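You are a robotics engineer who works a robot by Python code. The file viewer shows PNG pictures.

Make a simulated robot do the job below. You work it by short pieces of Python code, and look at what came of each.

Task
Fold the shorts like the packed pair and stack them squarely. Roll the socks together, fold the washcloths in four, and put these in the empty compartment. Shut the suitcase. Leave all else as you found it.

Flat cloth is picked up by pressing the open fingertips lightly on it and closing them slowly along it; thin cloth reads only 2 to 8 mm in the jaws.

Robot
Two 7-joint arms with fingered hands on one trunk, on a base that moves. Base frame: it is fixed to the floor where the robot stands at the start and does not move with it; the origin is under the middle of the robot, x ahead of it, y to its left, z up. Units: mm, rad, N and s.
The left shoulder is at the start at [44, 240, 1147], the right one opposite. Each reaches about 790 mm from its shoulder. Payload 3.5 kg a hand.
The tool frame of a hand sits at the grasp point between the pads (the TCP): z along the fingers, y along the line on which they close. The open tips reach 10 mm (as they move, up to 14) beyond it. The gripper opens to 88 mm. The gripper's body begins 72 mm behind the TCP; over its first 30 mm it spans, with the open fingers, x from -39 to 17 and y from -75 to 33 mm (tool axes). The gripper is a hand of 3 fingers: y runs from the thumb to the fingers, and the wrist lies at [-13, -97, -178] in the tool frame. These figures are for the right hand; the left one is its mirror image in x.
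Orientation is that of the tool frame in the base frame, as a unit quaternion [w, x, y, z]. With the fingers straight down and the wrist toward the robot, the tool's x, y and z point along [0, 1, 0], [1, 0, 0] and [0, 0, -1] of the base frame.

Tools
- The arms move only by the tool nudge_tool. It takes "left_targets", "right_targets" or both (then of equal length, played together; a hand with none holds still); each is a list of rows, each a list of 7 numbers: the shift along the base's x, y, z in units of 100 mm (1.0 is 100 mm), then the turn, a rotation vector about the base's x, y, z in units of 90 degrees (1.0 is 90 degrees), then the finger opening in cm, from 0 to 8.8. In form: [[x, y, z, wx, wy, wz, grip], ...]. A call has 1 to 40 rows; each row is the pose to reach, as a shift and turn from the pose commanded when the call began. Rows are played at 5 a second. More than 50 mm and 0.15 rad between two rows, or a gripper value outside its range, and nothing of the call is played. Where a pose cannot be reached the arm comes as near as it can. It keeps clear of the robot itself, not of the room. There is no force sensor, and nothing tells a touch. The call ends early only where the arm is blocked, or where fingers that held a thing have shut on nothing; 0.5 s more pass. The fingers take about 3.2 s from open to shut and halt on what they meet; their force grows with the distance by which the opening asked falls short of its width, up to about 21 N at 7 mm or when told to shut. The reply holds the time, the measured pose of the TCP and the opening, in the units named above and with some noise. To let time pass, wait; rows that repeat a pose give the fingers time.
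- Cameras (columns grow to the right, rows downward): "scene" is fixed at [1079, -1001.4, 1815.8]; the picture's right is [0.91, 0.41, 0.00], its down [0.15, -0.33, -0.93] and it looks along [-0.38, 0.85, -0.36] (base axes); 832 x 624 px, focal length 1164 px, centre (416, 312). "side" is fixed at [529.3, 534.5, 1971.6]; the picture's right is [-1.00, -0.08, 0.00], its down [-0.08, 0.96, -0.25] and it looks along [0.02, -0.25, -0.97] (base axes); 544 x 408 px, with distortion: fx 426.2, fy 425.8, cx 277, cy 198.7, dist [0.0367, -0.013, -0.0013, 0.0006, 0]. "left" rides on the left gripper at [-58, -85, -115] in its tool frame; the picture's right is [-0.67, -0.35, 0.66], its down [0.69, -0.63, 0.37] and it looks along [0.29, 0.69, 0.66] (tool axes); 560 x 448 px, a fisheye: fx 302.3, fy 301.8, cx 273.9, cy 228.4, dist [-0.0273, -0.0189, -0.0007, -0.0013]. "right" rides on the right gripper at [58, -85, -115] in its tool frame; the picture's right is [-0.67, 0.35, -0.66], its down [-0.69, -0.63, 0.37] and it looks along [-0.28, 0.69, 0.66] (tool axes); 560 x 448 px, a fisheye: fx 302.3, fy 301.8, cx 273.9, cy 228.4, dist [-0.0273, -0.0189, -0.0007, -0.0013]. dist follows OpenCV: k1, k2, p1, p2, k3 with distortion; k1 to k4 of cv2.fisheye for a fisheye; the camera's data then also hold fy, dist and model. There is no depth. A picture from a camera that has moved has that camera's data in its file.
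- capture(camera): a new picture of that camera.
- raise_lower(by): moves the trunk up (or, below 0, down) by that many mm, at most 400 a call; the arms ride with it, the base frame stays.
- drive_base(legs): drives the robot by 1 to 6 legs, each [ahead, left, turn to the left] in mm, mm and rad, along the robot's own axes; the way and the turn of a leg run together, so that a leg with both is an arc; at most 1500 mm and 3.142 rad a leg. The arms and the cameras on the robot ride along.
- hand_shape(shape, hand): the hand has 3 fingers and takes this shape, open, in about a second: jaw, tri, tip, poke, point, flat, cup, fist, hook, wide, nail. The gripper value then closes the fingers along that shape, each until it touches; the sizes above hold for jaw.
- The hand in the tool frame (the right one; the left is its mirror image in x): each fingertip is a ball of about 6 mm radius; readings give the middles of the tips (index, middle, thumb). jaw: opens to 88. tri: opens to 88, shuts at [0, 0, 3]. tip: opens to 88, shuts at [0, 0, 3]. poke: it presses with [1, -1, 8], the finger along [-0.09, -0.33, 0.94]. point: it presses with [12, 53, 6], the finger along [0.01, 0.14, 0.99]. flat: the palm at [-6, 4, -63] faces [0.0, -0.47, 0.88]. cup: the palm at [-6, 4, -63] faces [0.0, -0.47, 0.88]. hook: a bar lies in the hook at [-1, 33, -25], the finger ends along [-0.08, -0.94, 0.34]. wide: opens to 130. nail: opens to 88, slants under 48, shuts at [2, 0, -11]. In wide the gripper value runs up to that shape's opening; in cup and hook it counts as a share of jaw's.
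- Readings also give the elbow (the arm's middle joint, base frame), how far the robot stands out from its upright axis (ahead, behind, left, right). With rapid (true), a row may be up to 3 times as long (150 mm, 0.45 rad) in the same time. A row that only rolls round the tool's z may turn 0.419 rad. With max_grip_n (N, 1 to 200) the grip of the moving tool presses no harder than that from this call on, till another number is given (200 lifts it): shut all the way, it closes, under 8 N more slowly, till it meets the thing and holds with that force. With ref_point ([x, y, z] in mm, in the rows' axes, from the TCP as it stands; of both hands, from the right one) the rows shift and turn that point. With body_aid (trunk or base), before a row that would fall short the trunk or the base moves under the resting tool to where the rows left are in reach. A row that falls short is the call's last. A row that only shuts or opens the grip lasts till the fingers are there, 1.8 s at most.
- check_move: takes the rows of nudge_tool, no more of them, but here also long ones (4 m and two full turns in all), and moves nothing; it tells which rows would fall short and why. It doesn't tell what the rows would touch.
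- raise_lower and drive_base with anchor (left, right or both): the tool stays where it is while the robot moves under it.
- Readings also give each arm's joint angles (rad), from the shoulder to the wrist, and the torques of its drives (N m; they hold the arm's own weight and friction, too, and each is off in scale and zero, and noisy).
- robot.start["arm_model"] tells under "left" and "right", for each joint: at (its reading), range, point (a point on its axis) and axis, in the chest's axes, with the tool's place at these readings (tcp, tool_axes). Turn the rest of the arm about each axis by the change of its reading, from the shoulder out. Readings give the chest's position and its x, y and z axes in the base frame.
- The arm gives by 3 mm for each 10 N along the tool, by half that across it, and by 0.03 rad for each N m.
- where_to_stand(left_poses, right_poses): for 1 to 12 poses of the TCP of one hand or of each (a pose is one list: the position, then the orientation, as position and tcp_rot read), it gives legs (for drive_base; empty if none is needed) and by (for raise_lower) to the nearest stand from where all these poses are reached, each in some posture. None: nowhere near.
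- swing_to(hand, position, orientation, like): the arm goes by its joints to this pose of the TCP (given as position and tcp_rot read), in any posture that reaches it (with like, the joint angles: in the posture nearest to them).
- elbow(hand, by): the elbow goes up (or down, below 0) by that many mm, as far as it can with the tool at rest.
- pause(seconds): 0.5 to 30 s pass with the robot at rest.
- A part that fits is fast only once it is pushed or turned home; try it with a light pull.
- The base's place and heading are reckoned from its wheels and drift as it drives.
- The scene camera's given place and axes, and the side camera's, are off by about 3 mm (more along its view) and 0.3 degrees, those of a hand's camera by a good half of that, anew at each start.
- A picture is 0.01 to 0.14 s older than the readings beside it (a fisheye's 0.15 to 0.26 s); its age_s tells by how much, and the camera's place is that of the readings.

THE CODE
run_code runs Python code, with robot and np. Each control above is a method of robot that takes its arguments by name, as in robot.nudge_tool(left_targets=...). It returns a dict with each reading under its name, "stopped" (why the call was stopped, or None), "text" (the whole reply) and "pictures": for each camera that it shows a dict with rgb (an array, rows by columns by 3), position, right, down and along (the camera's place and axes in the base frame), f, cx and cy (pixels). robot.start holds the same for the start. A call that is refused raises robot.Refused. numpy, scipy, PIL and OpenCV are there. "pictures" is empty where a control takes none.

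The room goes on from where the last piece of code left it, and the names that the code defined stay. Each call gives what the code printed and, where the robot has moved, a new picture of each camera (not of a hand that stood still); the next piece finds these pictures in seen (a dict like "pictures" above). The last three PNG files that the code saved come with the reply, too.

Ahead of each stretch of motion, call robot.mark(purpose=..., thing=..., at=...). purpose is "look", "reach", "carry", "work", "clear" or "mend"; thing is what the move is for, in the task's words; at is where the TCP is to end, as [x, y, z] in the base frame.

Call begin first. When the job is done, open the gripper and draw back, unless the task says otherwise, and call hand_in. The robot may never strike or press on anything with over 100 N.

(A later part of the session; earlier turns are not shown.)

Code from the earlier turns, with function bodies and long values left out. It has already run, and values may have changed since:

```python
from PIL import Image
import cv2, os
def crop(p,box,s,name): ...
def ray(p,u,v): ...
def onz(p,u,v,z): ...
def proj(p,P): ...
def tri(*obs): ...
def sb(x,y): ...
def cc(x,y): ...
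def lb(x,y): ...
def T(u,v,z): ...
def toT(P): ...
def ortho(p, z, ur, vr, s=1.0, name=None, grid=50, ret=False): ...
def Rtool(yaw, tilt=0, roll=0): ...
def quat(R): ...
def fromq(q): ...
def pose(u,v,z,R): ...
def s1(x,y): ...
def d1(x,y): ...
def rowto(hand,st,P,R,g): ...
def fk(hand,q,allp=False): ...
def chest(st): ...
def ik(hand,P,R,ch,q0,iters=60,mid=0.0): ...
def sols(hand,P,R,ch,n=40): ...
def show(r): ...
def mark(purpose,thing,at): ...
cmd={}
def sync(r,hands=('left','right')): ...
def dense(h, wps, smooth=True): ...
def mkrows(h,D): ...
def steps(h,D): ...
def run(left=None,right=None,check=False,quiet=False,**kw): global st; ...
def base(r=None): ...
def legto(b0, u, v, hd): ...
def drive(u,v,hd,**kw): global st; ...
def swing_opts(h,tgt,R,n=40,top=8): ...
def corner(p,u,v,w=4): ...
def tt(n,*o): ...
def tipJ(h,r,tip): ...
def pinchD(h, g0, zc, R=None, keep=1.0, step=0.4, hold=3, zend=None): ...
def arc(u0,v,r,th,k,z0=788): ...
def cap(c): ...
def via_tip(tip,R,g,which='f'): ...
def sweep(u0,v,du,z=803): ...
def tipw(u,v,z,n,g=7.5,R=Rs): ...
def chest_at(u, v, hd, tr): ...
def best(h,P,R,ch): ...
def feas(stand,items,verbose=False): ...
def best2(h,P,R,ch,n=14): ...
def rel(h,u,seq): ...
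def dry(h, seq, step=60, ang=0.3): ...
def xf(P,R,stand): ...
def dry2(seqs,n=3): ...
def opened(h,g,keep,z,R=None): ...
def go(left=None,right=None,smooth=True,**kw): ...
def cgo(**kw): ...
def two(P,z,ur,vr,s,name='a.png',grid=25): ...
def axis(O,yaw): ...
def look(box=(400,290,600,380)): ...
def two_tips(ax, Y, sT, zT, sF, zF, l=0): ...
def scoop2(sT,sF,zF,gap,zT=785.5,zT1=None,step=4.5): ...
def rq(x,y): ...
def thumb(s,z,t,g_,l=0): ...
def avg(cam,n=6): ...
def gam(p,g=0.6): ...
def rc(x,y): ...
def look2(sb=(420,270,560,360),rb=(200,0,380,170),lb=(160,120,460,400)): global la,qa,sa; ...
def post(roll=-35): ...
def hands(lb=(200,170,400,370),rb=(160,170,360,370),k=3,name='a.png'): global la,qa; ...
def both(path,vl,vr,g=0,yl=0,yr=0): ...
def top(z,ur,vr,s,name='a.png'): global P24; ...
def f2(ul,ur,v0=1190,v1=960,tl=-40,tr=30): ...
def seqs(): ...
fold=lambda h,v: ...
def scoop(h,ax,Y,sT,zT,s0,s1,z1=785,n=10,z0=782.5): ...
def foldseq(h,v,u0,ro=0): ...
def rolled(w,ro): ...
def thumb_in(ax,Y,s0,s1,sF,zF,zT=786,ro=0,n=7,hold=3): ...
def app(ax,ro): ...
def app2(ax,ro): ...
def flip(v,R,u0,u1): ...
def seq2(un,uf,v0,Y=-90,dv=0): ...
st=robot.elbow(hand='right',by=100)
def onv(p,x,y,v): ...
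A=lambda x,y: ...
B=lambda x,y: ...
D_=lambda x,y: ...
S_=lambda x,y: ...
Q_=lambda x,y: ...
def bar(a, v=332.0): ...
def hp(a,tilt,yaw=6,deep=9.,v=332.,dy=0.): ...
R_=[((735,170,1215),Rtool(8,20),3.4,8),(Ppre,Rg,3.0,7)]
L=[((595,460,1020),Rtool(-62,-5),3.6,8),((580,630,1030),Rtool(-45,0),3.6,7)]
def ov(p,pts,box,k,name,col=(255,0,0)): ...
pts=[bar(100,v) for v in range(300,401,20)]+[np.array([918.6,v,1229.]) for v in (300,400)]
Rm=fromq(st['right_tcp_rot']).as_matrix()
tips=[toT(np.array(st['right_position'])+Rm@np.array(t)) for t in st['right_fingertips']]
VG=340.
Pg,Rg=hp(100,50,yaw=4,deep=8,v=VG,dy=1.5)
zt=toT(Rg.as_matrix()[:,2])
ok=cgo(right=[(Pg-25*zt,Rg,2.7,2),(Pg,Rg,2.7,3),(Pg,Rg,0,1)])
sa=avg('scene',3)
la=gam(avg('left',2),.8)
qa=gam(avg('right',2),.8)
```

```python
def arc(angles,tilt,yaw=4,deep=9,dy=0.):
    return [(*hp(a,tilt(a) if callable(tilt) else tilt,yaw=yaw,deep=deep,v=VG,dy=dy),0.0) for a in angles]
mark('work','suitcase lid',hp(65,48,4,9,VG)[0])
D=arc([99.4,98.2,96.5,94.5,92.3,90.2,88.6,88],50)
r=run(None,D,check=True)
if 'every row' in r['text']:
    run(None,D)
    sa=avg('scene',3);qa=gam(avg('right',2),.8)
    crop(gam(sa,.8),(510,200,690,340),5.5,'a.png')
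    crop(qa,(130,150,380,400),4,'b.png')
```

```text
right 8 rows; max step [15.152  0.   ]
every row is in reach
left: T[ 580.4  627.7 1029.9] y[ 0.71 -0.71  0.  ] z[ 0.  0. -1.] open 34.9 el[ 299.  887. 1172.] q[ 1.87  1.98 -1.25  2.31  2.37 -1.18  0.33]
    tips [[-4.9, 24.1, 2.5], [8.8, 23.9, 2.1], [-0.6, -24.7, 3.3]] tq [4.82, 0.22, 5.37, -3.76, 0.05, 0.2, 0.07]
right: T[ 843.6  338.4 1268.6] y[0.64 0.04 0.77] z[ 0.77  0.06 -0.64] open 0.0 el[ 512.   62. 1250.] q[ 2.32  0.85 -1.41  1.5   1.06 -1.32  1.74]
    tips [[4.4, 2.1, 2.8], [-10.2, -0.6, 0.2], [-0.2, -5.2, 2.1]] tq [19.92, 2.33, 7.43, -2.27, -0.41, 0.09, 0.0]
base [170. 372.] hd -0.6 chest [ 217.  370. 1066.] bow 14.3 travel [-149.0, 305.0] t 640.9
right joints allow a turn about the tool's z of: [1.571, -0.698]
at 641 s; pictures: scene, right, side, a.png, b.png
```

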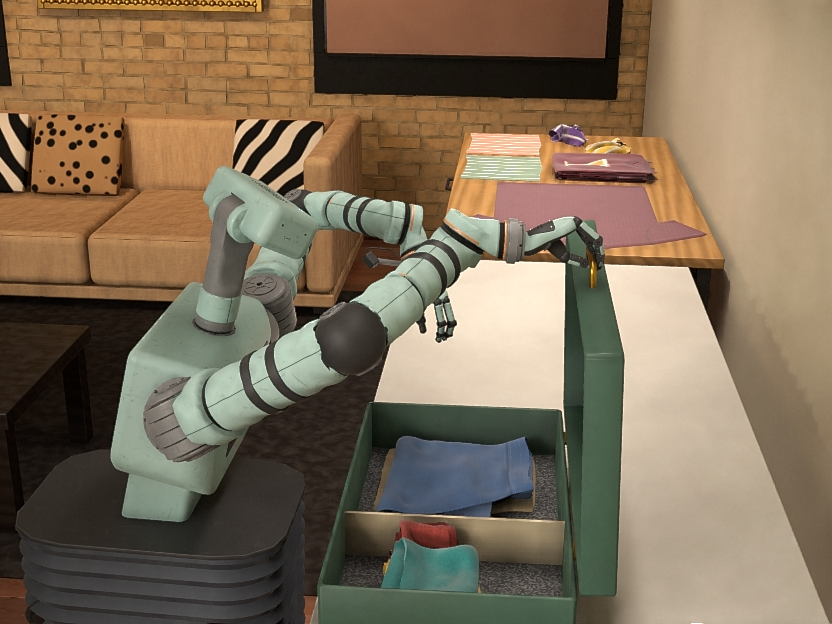

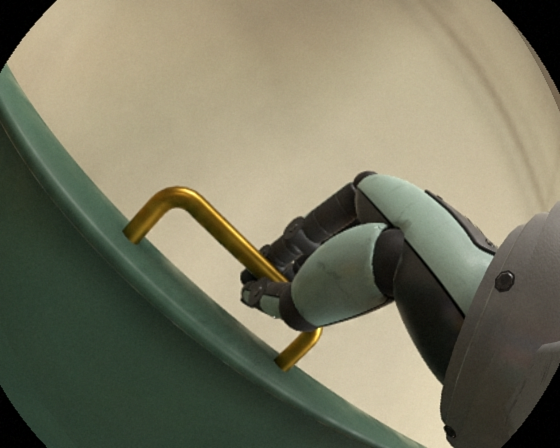

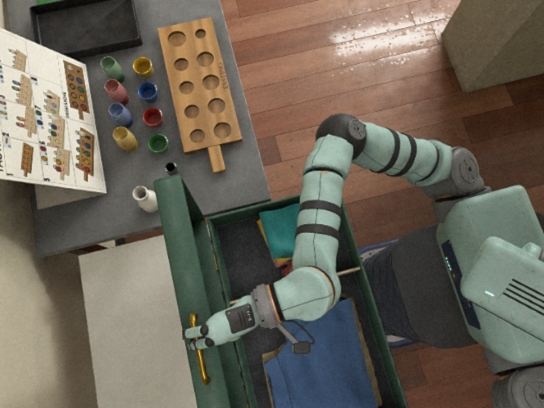

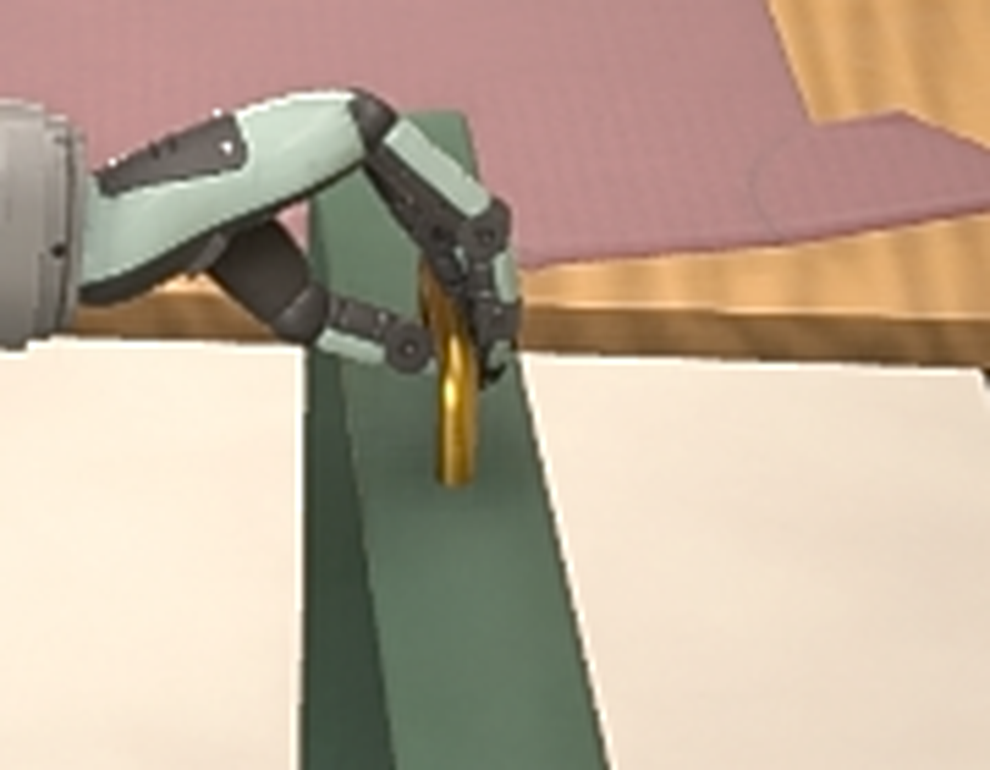

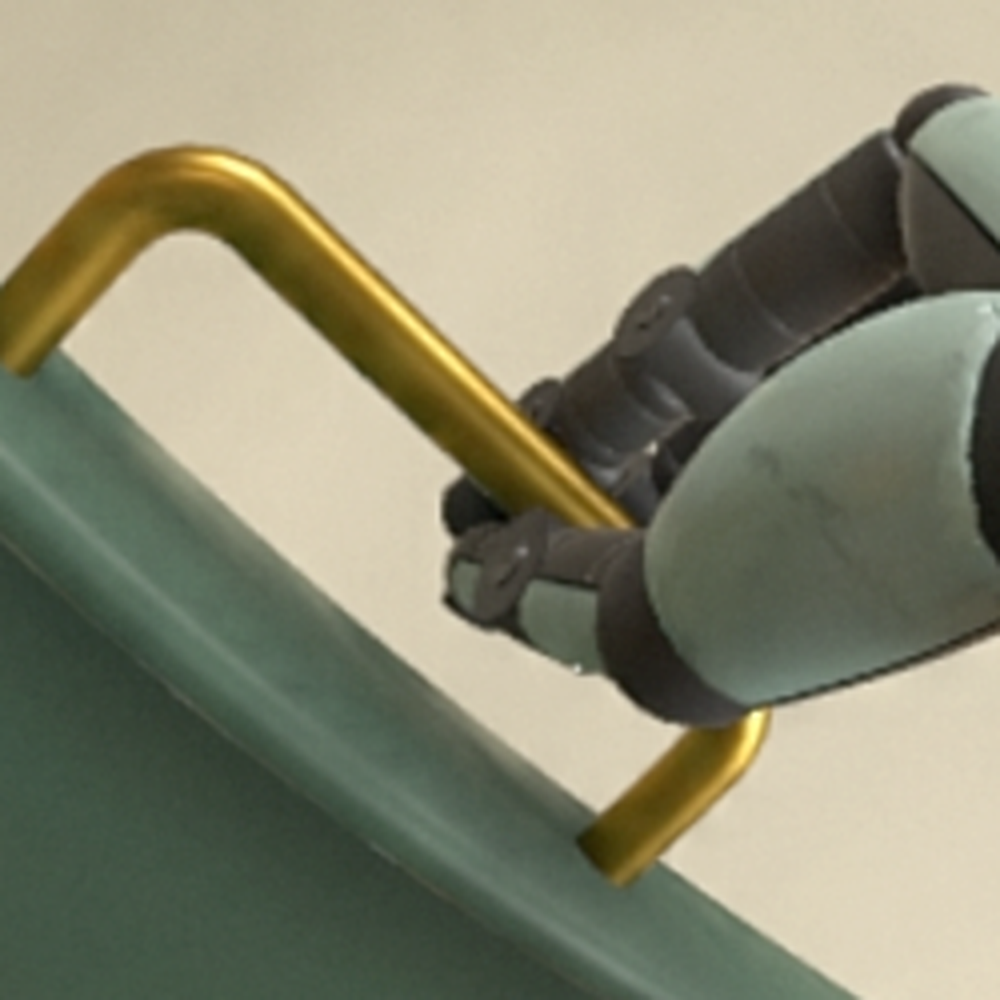

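```python
D=arc([87.3,85.6,83,80,77,74,71,68.3,66.2,65],50)
r=run(None,D,check=True)
if 'every row' in r['text']:
    run(None,D)
    qa=gam(avg('right',2),.8)
    crop(qa,(130,150,380,400),4,'b.png')
    seq=[(*hp(a,50,4,9,VG),(-90,372,-.6,149)) for a in (65,55,45,35,25,15,5,0)]
    print(dry('right',seq))
```

```text
right 10 rows; max step [20.66  0.  ]
every row is in reach
left: T[ 581.1  627.4 1029.8] y[ 0.71 -0.71  0.  ] z[ 0.  0. -1.] open 34.9 el[ 298.  888. 1171.] q[ 1.88  1.99 -1.25  2.31  2.37 -1.19  0.33]
    tips [[-4.9, 24.1, 2.5], [8.8, 23.9, 2.1], [-0.6, -24.7, 3.3]] tq [4.95, 0.99, 5.61, -3.43, -0.03, 0.19, 0.13]
right: T[ 689.1  338.1 1241.6] y[0.64 0.04 0.77] z[ 0.76  0.06 -0.64] open 0.0 el[ 465.   24. 1285.] q[ 2.49  1.02 -1.42  2.11  1.37 -1.81  2.21]
    tips [[5.0, -0.1, 2.9], [-7.7, -2.0, 0.1], [0.5, -6.7, 1.7]] tq [20.31, 3.13, 10.52, -4.57, -1.94, -0.77, 0.1]
base [170. 372.] hd -0.6 chest [ 218.  370. 1065.] bow 14.5 travel [-149.0, 305.0] t 643.4
right joints allow a turn about the tool's z of: [0.698, -2.967]
8 rows: every row is in reach
at 643 s; pictures: scene, right, side, b.png
```

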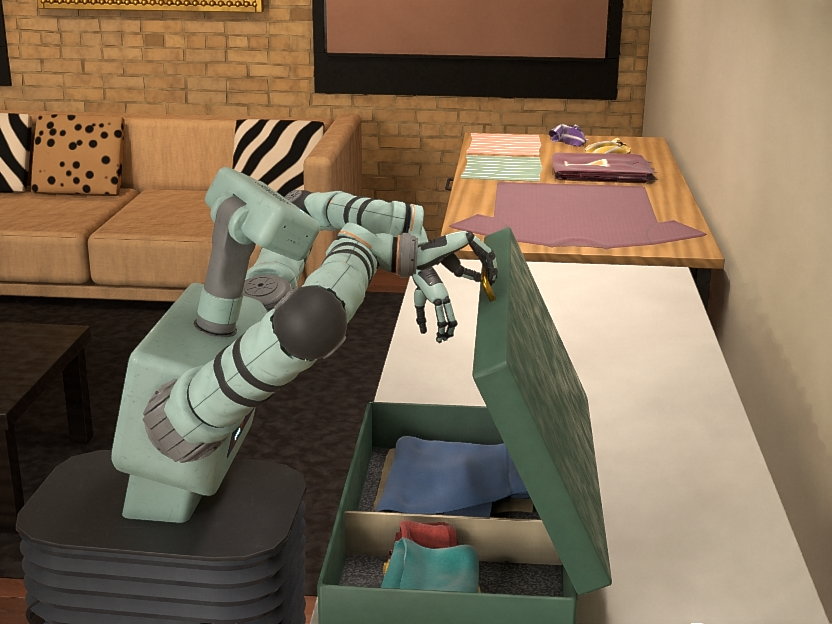

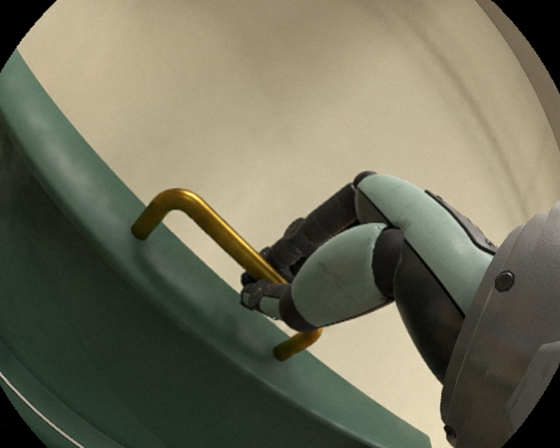

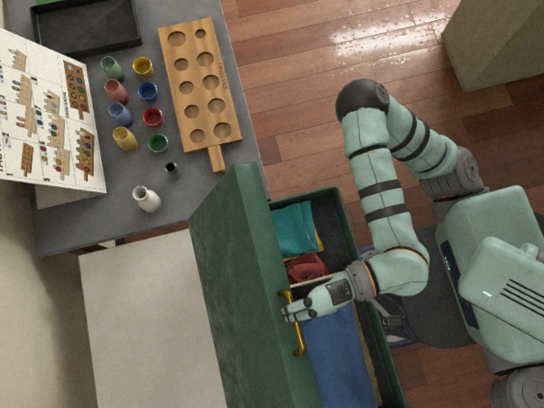

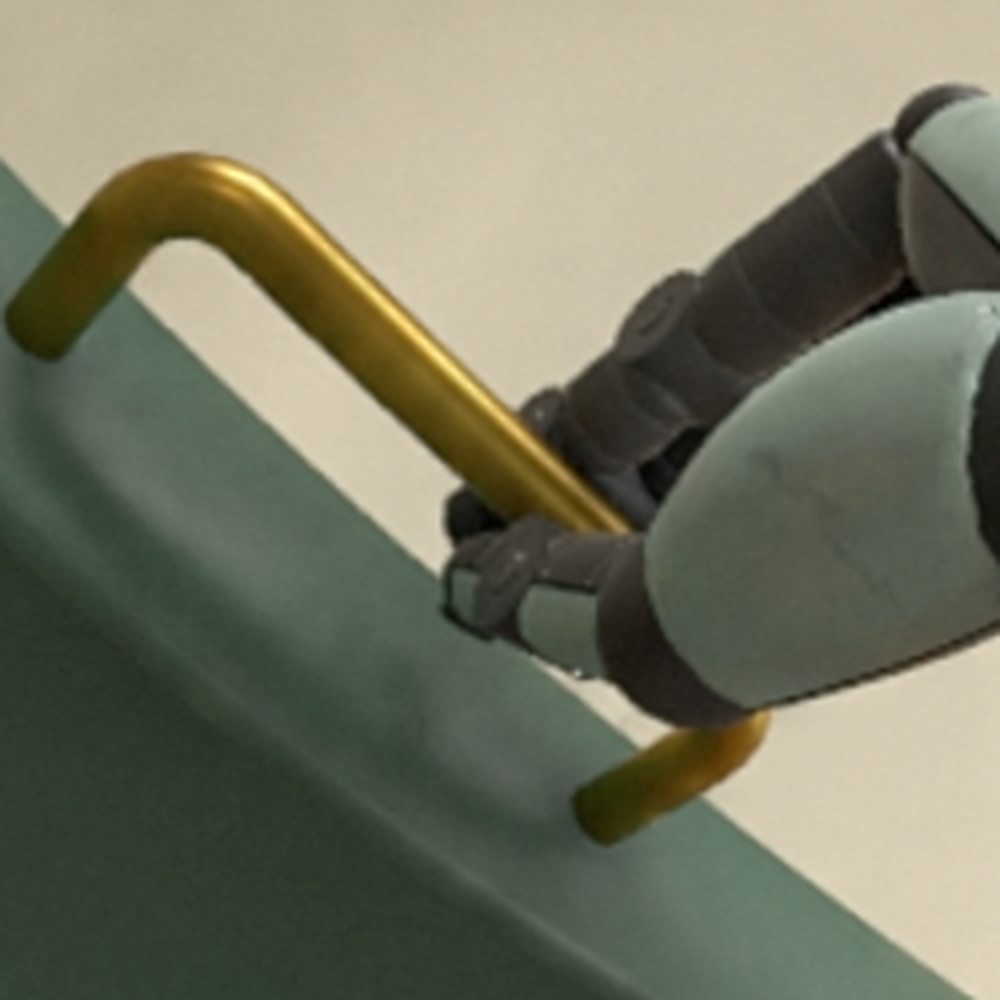

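```python
P0=cmd['right'][0]+np.array([1.2,-.5,-2.8])
run(None,[(P0,cmd['right'][1],0.0)],quiet=True);print(st['right_joint torques'])
sa0=avg('scene',2)
mark('work','suitcase lid',P0)
drive(-90,372,-.6,anchor='right')
sa=avg('scene',3);da=avg('side',3);qa=gam(avg('right',2),.8);la=gam(avg('left',3),.8)
crop(qa,(130,150,380,400),4,'b.png')
```

```text
[16.53, 2.24, 8.08, -4.44, -1.52, -0.67, 0.0]
leg [-259.828   -2.471    0.   ]
left: T[ 320.2  632.5 1029.7] y[ 0.71 -0.71  0.  ] z[ 0.  0. -1.] open 34.9 el[  37.  892. 1172.] q[ 1.87  1.99 -1.25  2.31  2.37 -1.18  0.33]
    tips [[-4.9, 24.1, 2.5], [8.8, 23.9, 2.1], [-0.6, -24.7, 3.3]] tq [5.6, 0.76, 5.89, -3.06, 0.03, 0.17, 0.13]
right: T[ 689.4  341.4 1240.7] y[0.64 0.05 0.77] z[ 0.77  0.06 -0.64] open 0.0 el[ 282.  122. 1216.] q[ 2.22  0.64 -1.46  0.99  0.93 -0.94  1.5 ]
    tips [[5.0, -0.1, 2.9], [-7.7, -2.0, 0.1], [0.4, -5.6, 1.9]] tq [26.01, 5.43, 7.44, -1.95, -0.78, 0.38, 0.08]
base [-90. 372.] hd -0.9 chest [ -42.  374. 1066.] bow 14.3 travel [-149.0, 305.0] t 649.7
at 650 s; pictures: scene, right, left, side, b.png
```

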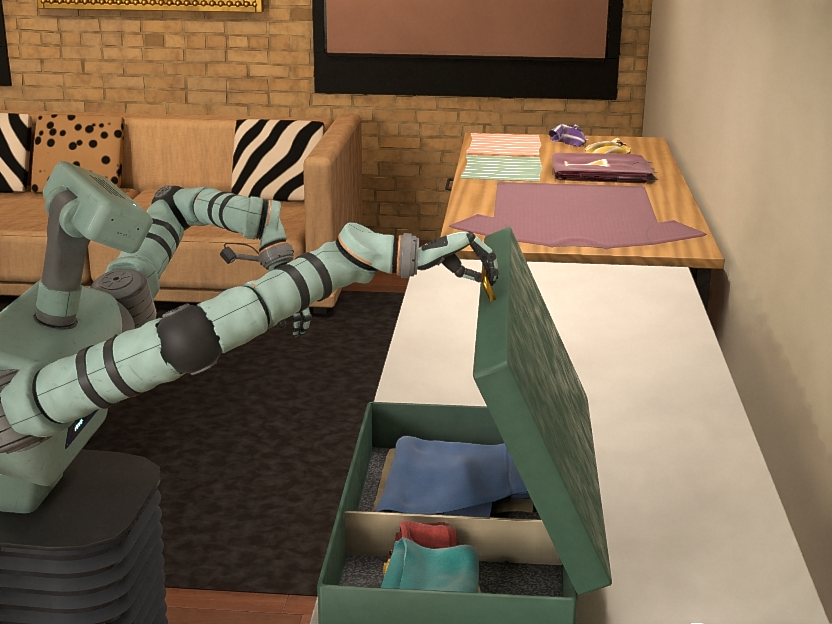

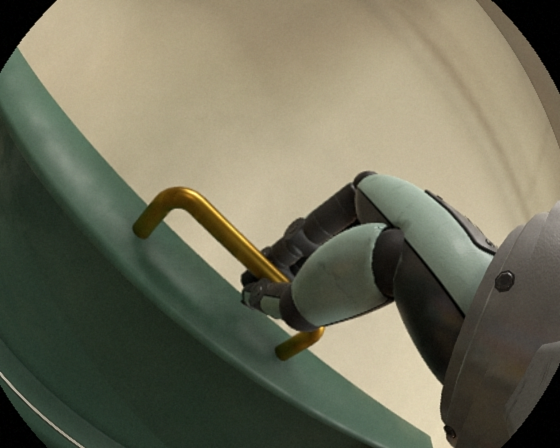

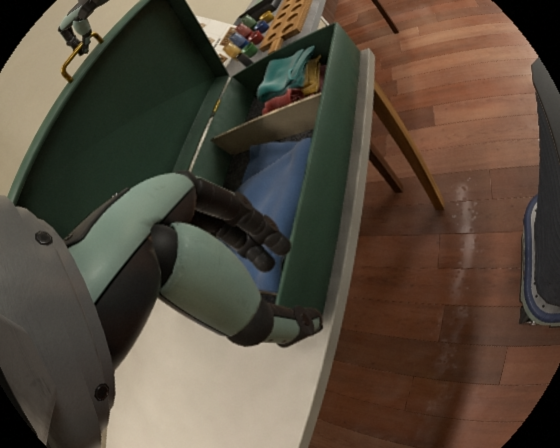

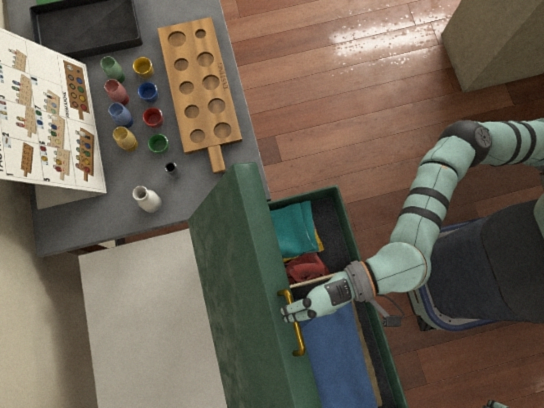

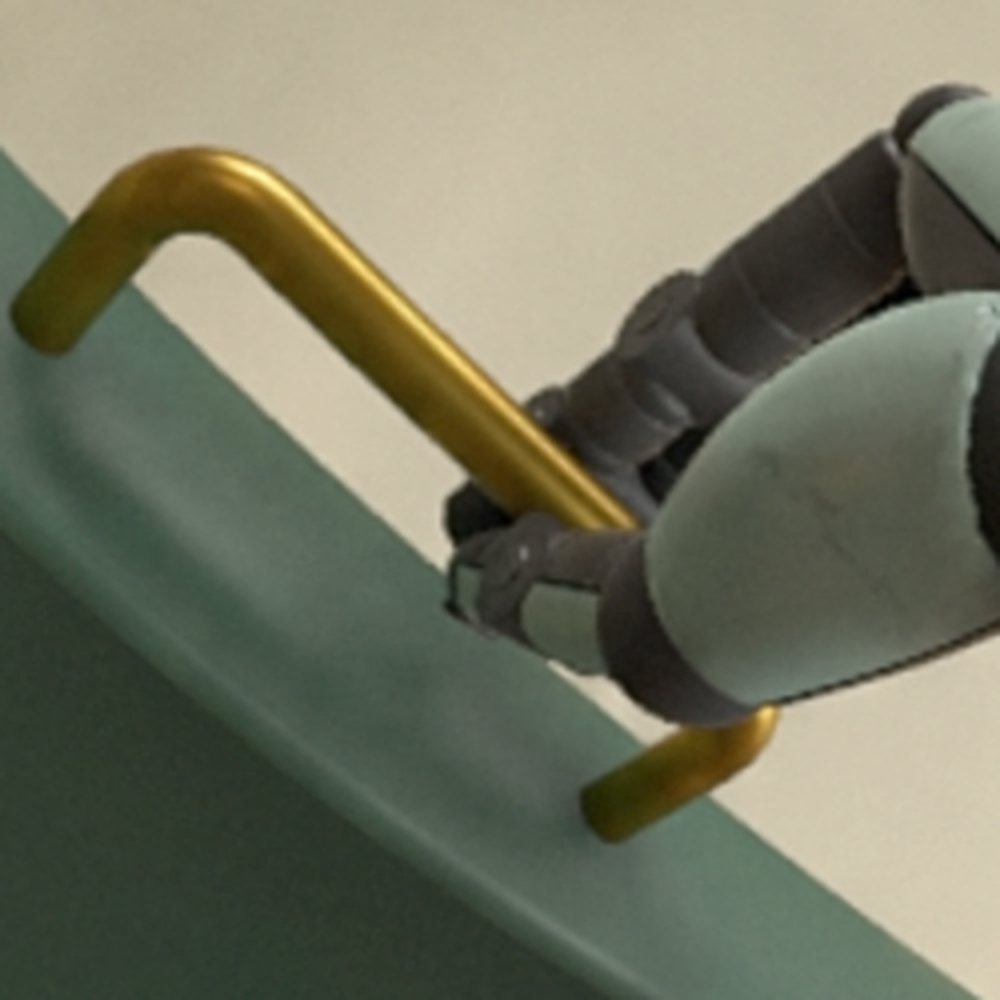

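```python
pts=[np.array([826.5,171,879.5])]+[np.array([465,v,879.5]) for v in range(60,640,60)]
ov(la,pts,(190,10,390,330),3.2,'a.png')
print(toT(onz(la,218,105,879.5)))
d=np.abs(sa['rgb'].astype(int)-sa0['rgb'].astype(int)).sum(2)
Image.fromarray(np.clip(d*2,0,255).astype(np.uint8)[200:624,280:660]).resize((760,848)).save('b.png')
```

```text
[808.273 180.746 879.5  ]
at 650 s; pictures: a.png, b.png
```

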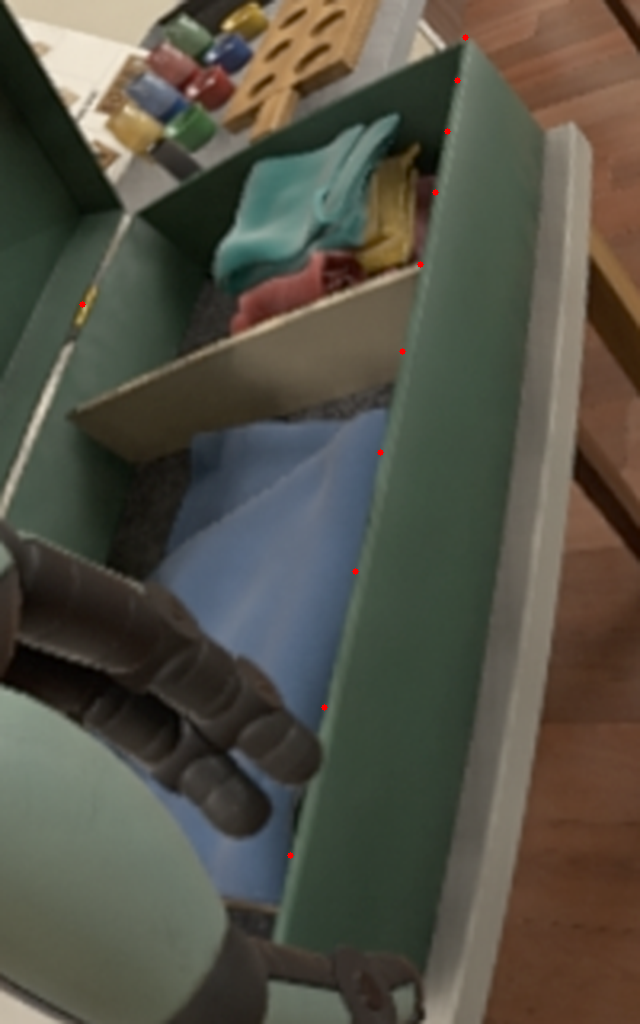

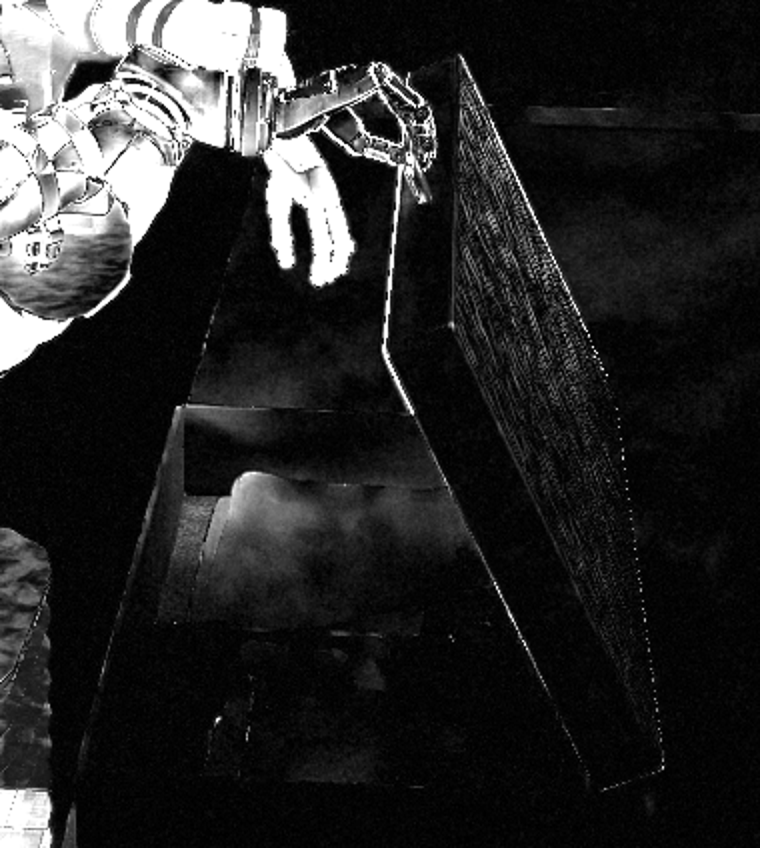

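```python
HU,HZ,LL,LD,VG=826.5,879.,393.,25.,341.
mark('work','suitcase lid',hp(0,50,4,9,VG)[0])
an=[64.2,62.5,60]+list(np.linspace(56.5,17,12))+[14,11.8,10.5,10]
D=arc(an,50)
r=run(None,D,check=True)
if 'every row' in r['text']:
    run(None,D)
    sa=avg('scene',3);qa=gam(avg('right',2),.8);la=gam(avg('left',3),.8)
    crop(gam(sa,.8),(230,330,630,624),2.8,'a.png')
    crop(qa,(130,150,380,400),4,'b.png')
```

```text
right 19 rows; max step [24.676  0.006]
every row is in reach
left: T[ 320.8  632.6 1029.2] y[ 0.71 -0.71  0.  ] z[ 0.  0. -1.] open 34.9 el[  36.  892. 1172.] q[ 1.87  1.99 -1.25  2.31  2.37 -1.18  0.33]
    tips [[-4.9, 24.1, 2.5], [8.8, 23.9, 2.1], [-0.6, -24.7, 3.3]] tq [5.6, 0.68, 5.87, -3.53, 0.07, 0.15, 0.14]
right: T[451.9 340.4 965.7] y[0.64 0.04 0.77] z[ 0.76  0.06 -0.64] open 0.0 el[ 298.   40. 1086.] q[ 1.74  0.78 -1.56  2.27  0.74 -2.19  2.62]
    tips [[5.8, 0.3, 3.7], [-7.7, -2.0, 0.1], [-0.2, -5.8, 1.8]] tq [18.63, 2.14, 8.56, 1.93, -1.14, -0.62, 0.02]
base [-89. 372.] hd -0.9 chest [ -41.  375. 1066.] bow 14.4 travel [-149.0, 305.0] t 653.9
right joints allow a turn about the tool's z of: [1.396, -3.665]
at 654 s; pictures: scene, right, side, a.png, b.png
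```

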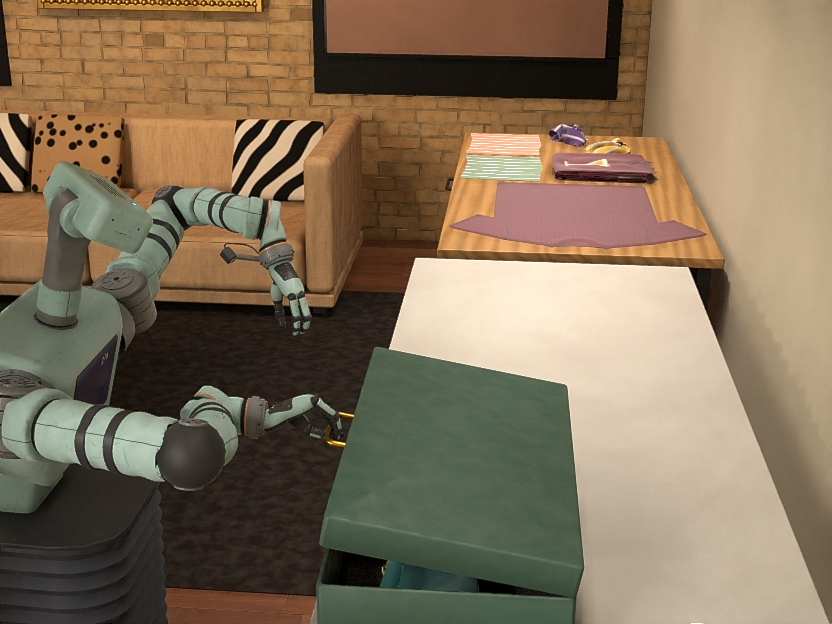

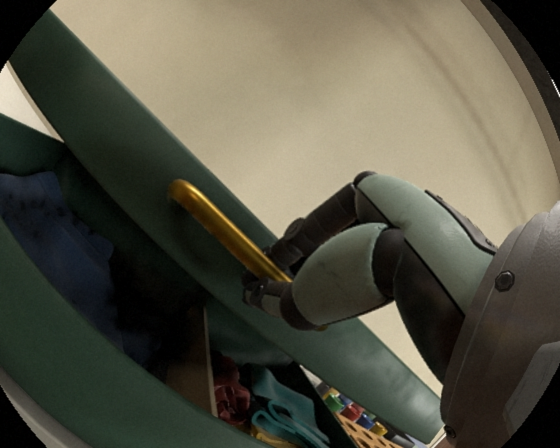

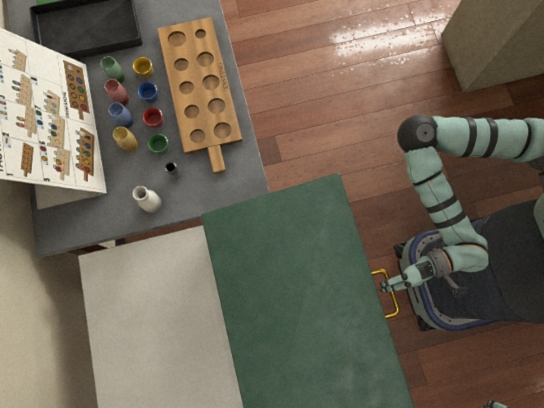

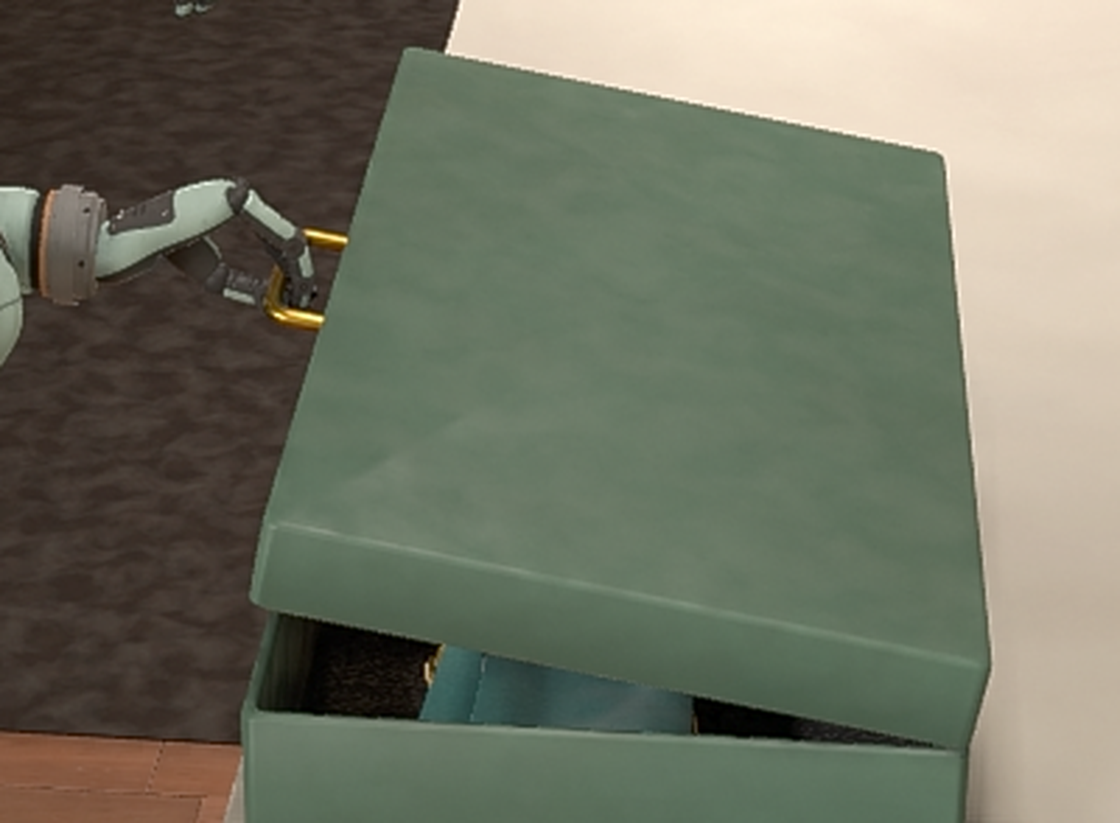

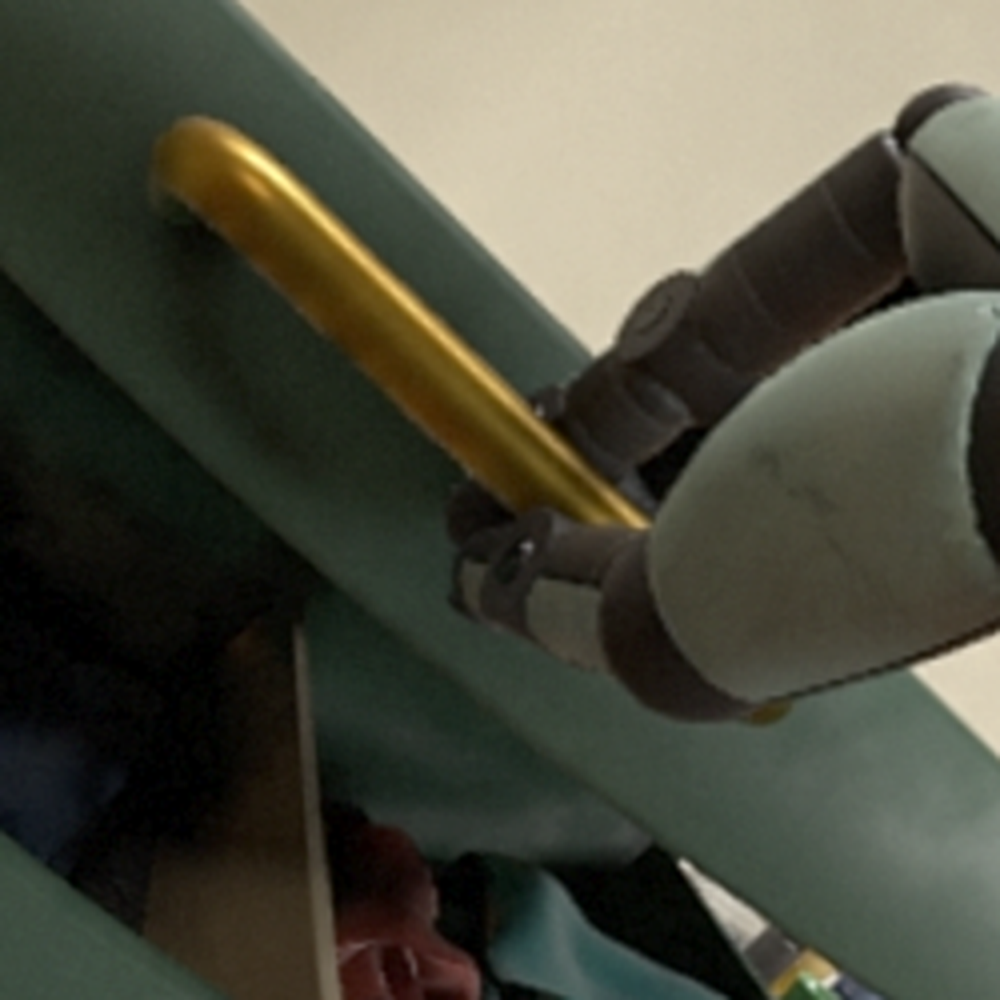

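```python
q2=gam(avg('right',8),.55)
im=Image.fromarray(q2['rgb']).crop((190,330,340,448)).resize((1050,826),Image.LANCZOS).rotate(38,Image.BICUBIC,expand=False);im.save('a.png')
crop(gam(avg('left',6),.55),(230,10,350,150),7,'b.png')
```

```text
at 654 s; pictures: a.png, b.png
```

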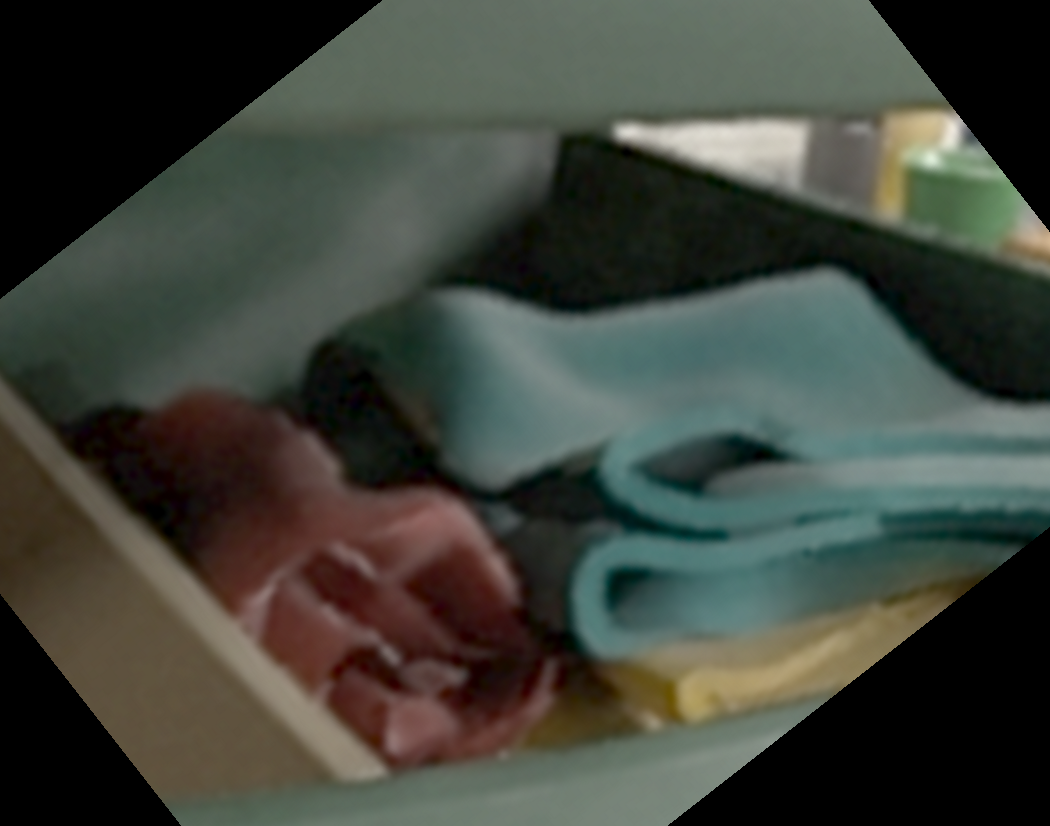

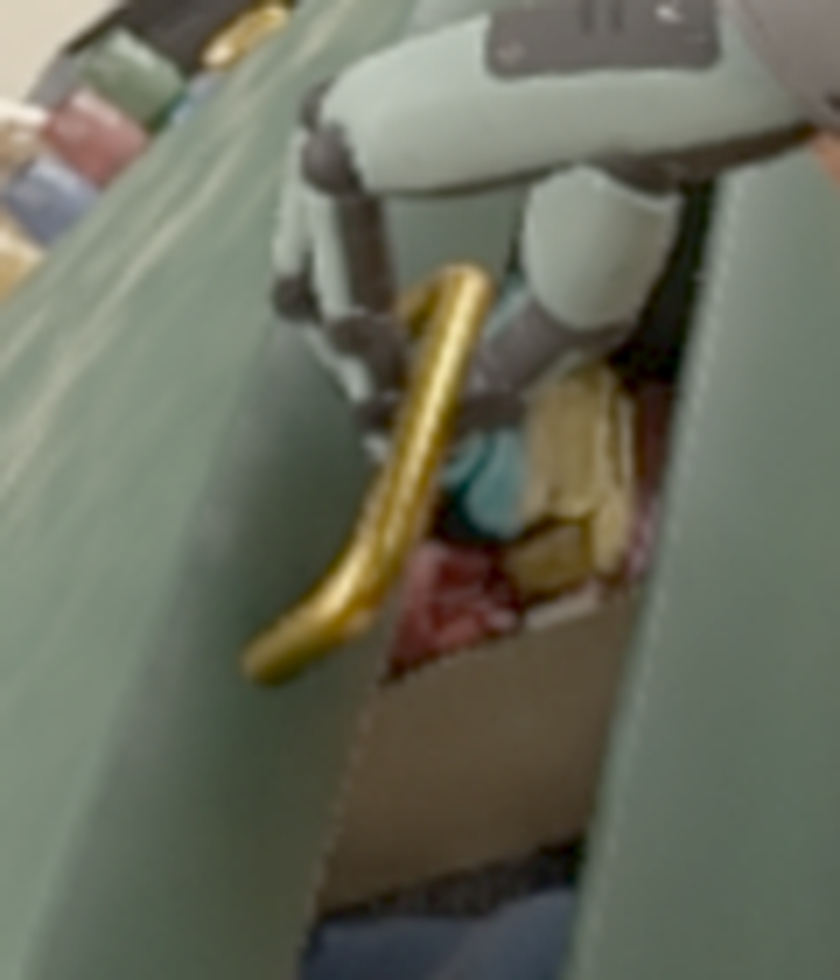

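```python
D=arc([9.2,7.6,5.8,4.2,2.9,1.8,1.0,.4,0,-.3],50,deep=8)
r=run(None,D,check=True)
if 'every row' in r['text']:
    run(None,D)
    sa=avg('scene',3);qa=gam(avg('right',3),.7);la=gam(avg('left',3),.7)
    crop(gam(sa,.8),(230,330,630,624),2.8,'a.png')
    crop(qa,(0,60,450,448),2.4,'b.png')
    crop(la,(230,10,390,330),3.2,'c.png')
```

```text
right 10 rows; max step [12.371  0.   ]
every row is in reach
left: T[ 320.6  632.5 1029.4] y[ 0.71 -0.71  0.  ] z[ 0.  0. -1.] open 34.9 el[  37.  892. 1172.] q[ 1.87  1.99 -1.25  2.31  2.37 -1.19  0.33]
    tips [[-4.9, 24.1, 2.5], [8.8, 23.9, 2.1], [-0.6, -24.7, 3.3]] tq [5.47, 0.43, 5.76, -3.62, 0.04, 0.16, 0.16]
right: T[440.5 340.7 898.2] y[0.64 0.04 0.77] z[ 0.77  0.06 -0.64] open 0.0 el[ 293.   40. 1012.] q[ 1.52  0.71 -1.58  2.22  0.5  -2.22  2.59]
    tips [[5.8, 0.3, 3.7], [-7.7, -2.0, 0.1], [-0.2, -5.8, 1.8]] tq [15.95, 0.58, 6.77, 2.81, -0.79, -0.2, 0.0]
base [-89. 372.] hd -0.9 chest [ -42.  374. 1066.] bow 14.4 travel [-149.0, 305.0] t 656.1
right joints allow a turn about the tool's z of: [1.396, -3.665]
at 656 s; pictures: scene, right, side, a.png, b.png, c.png
```

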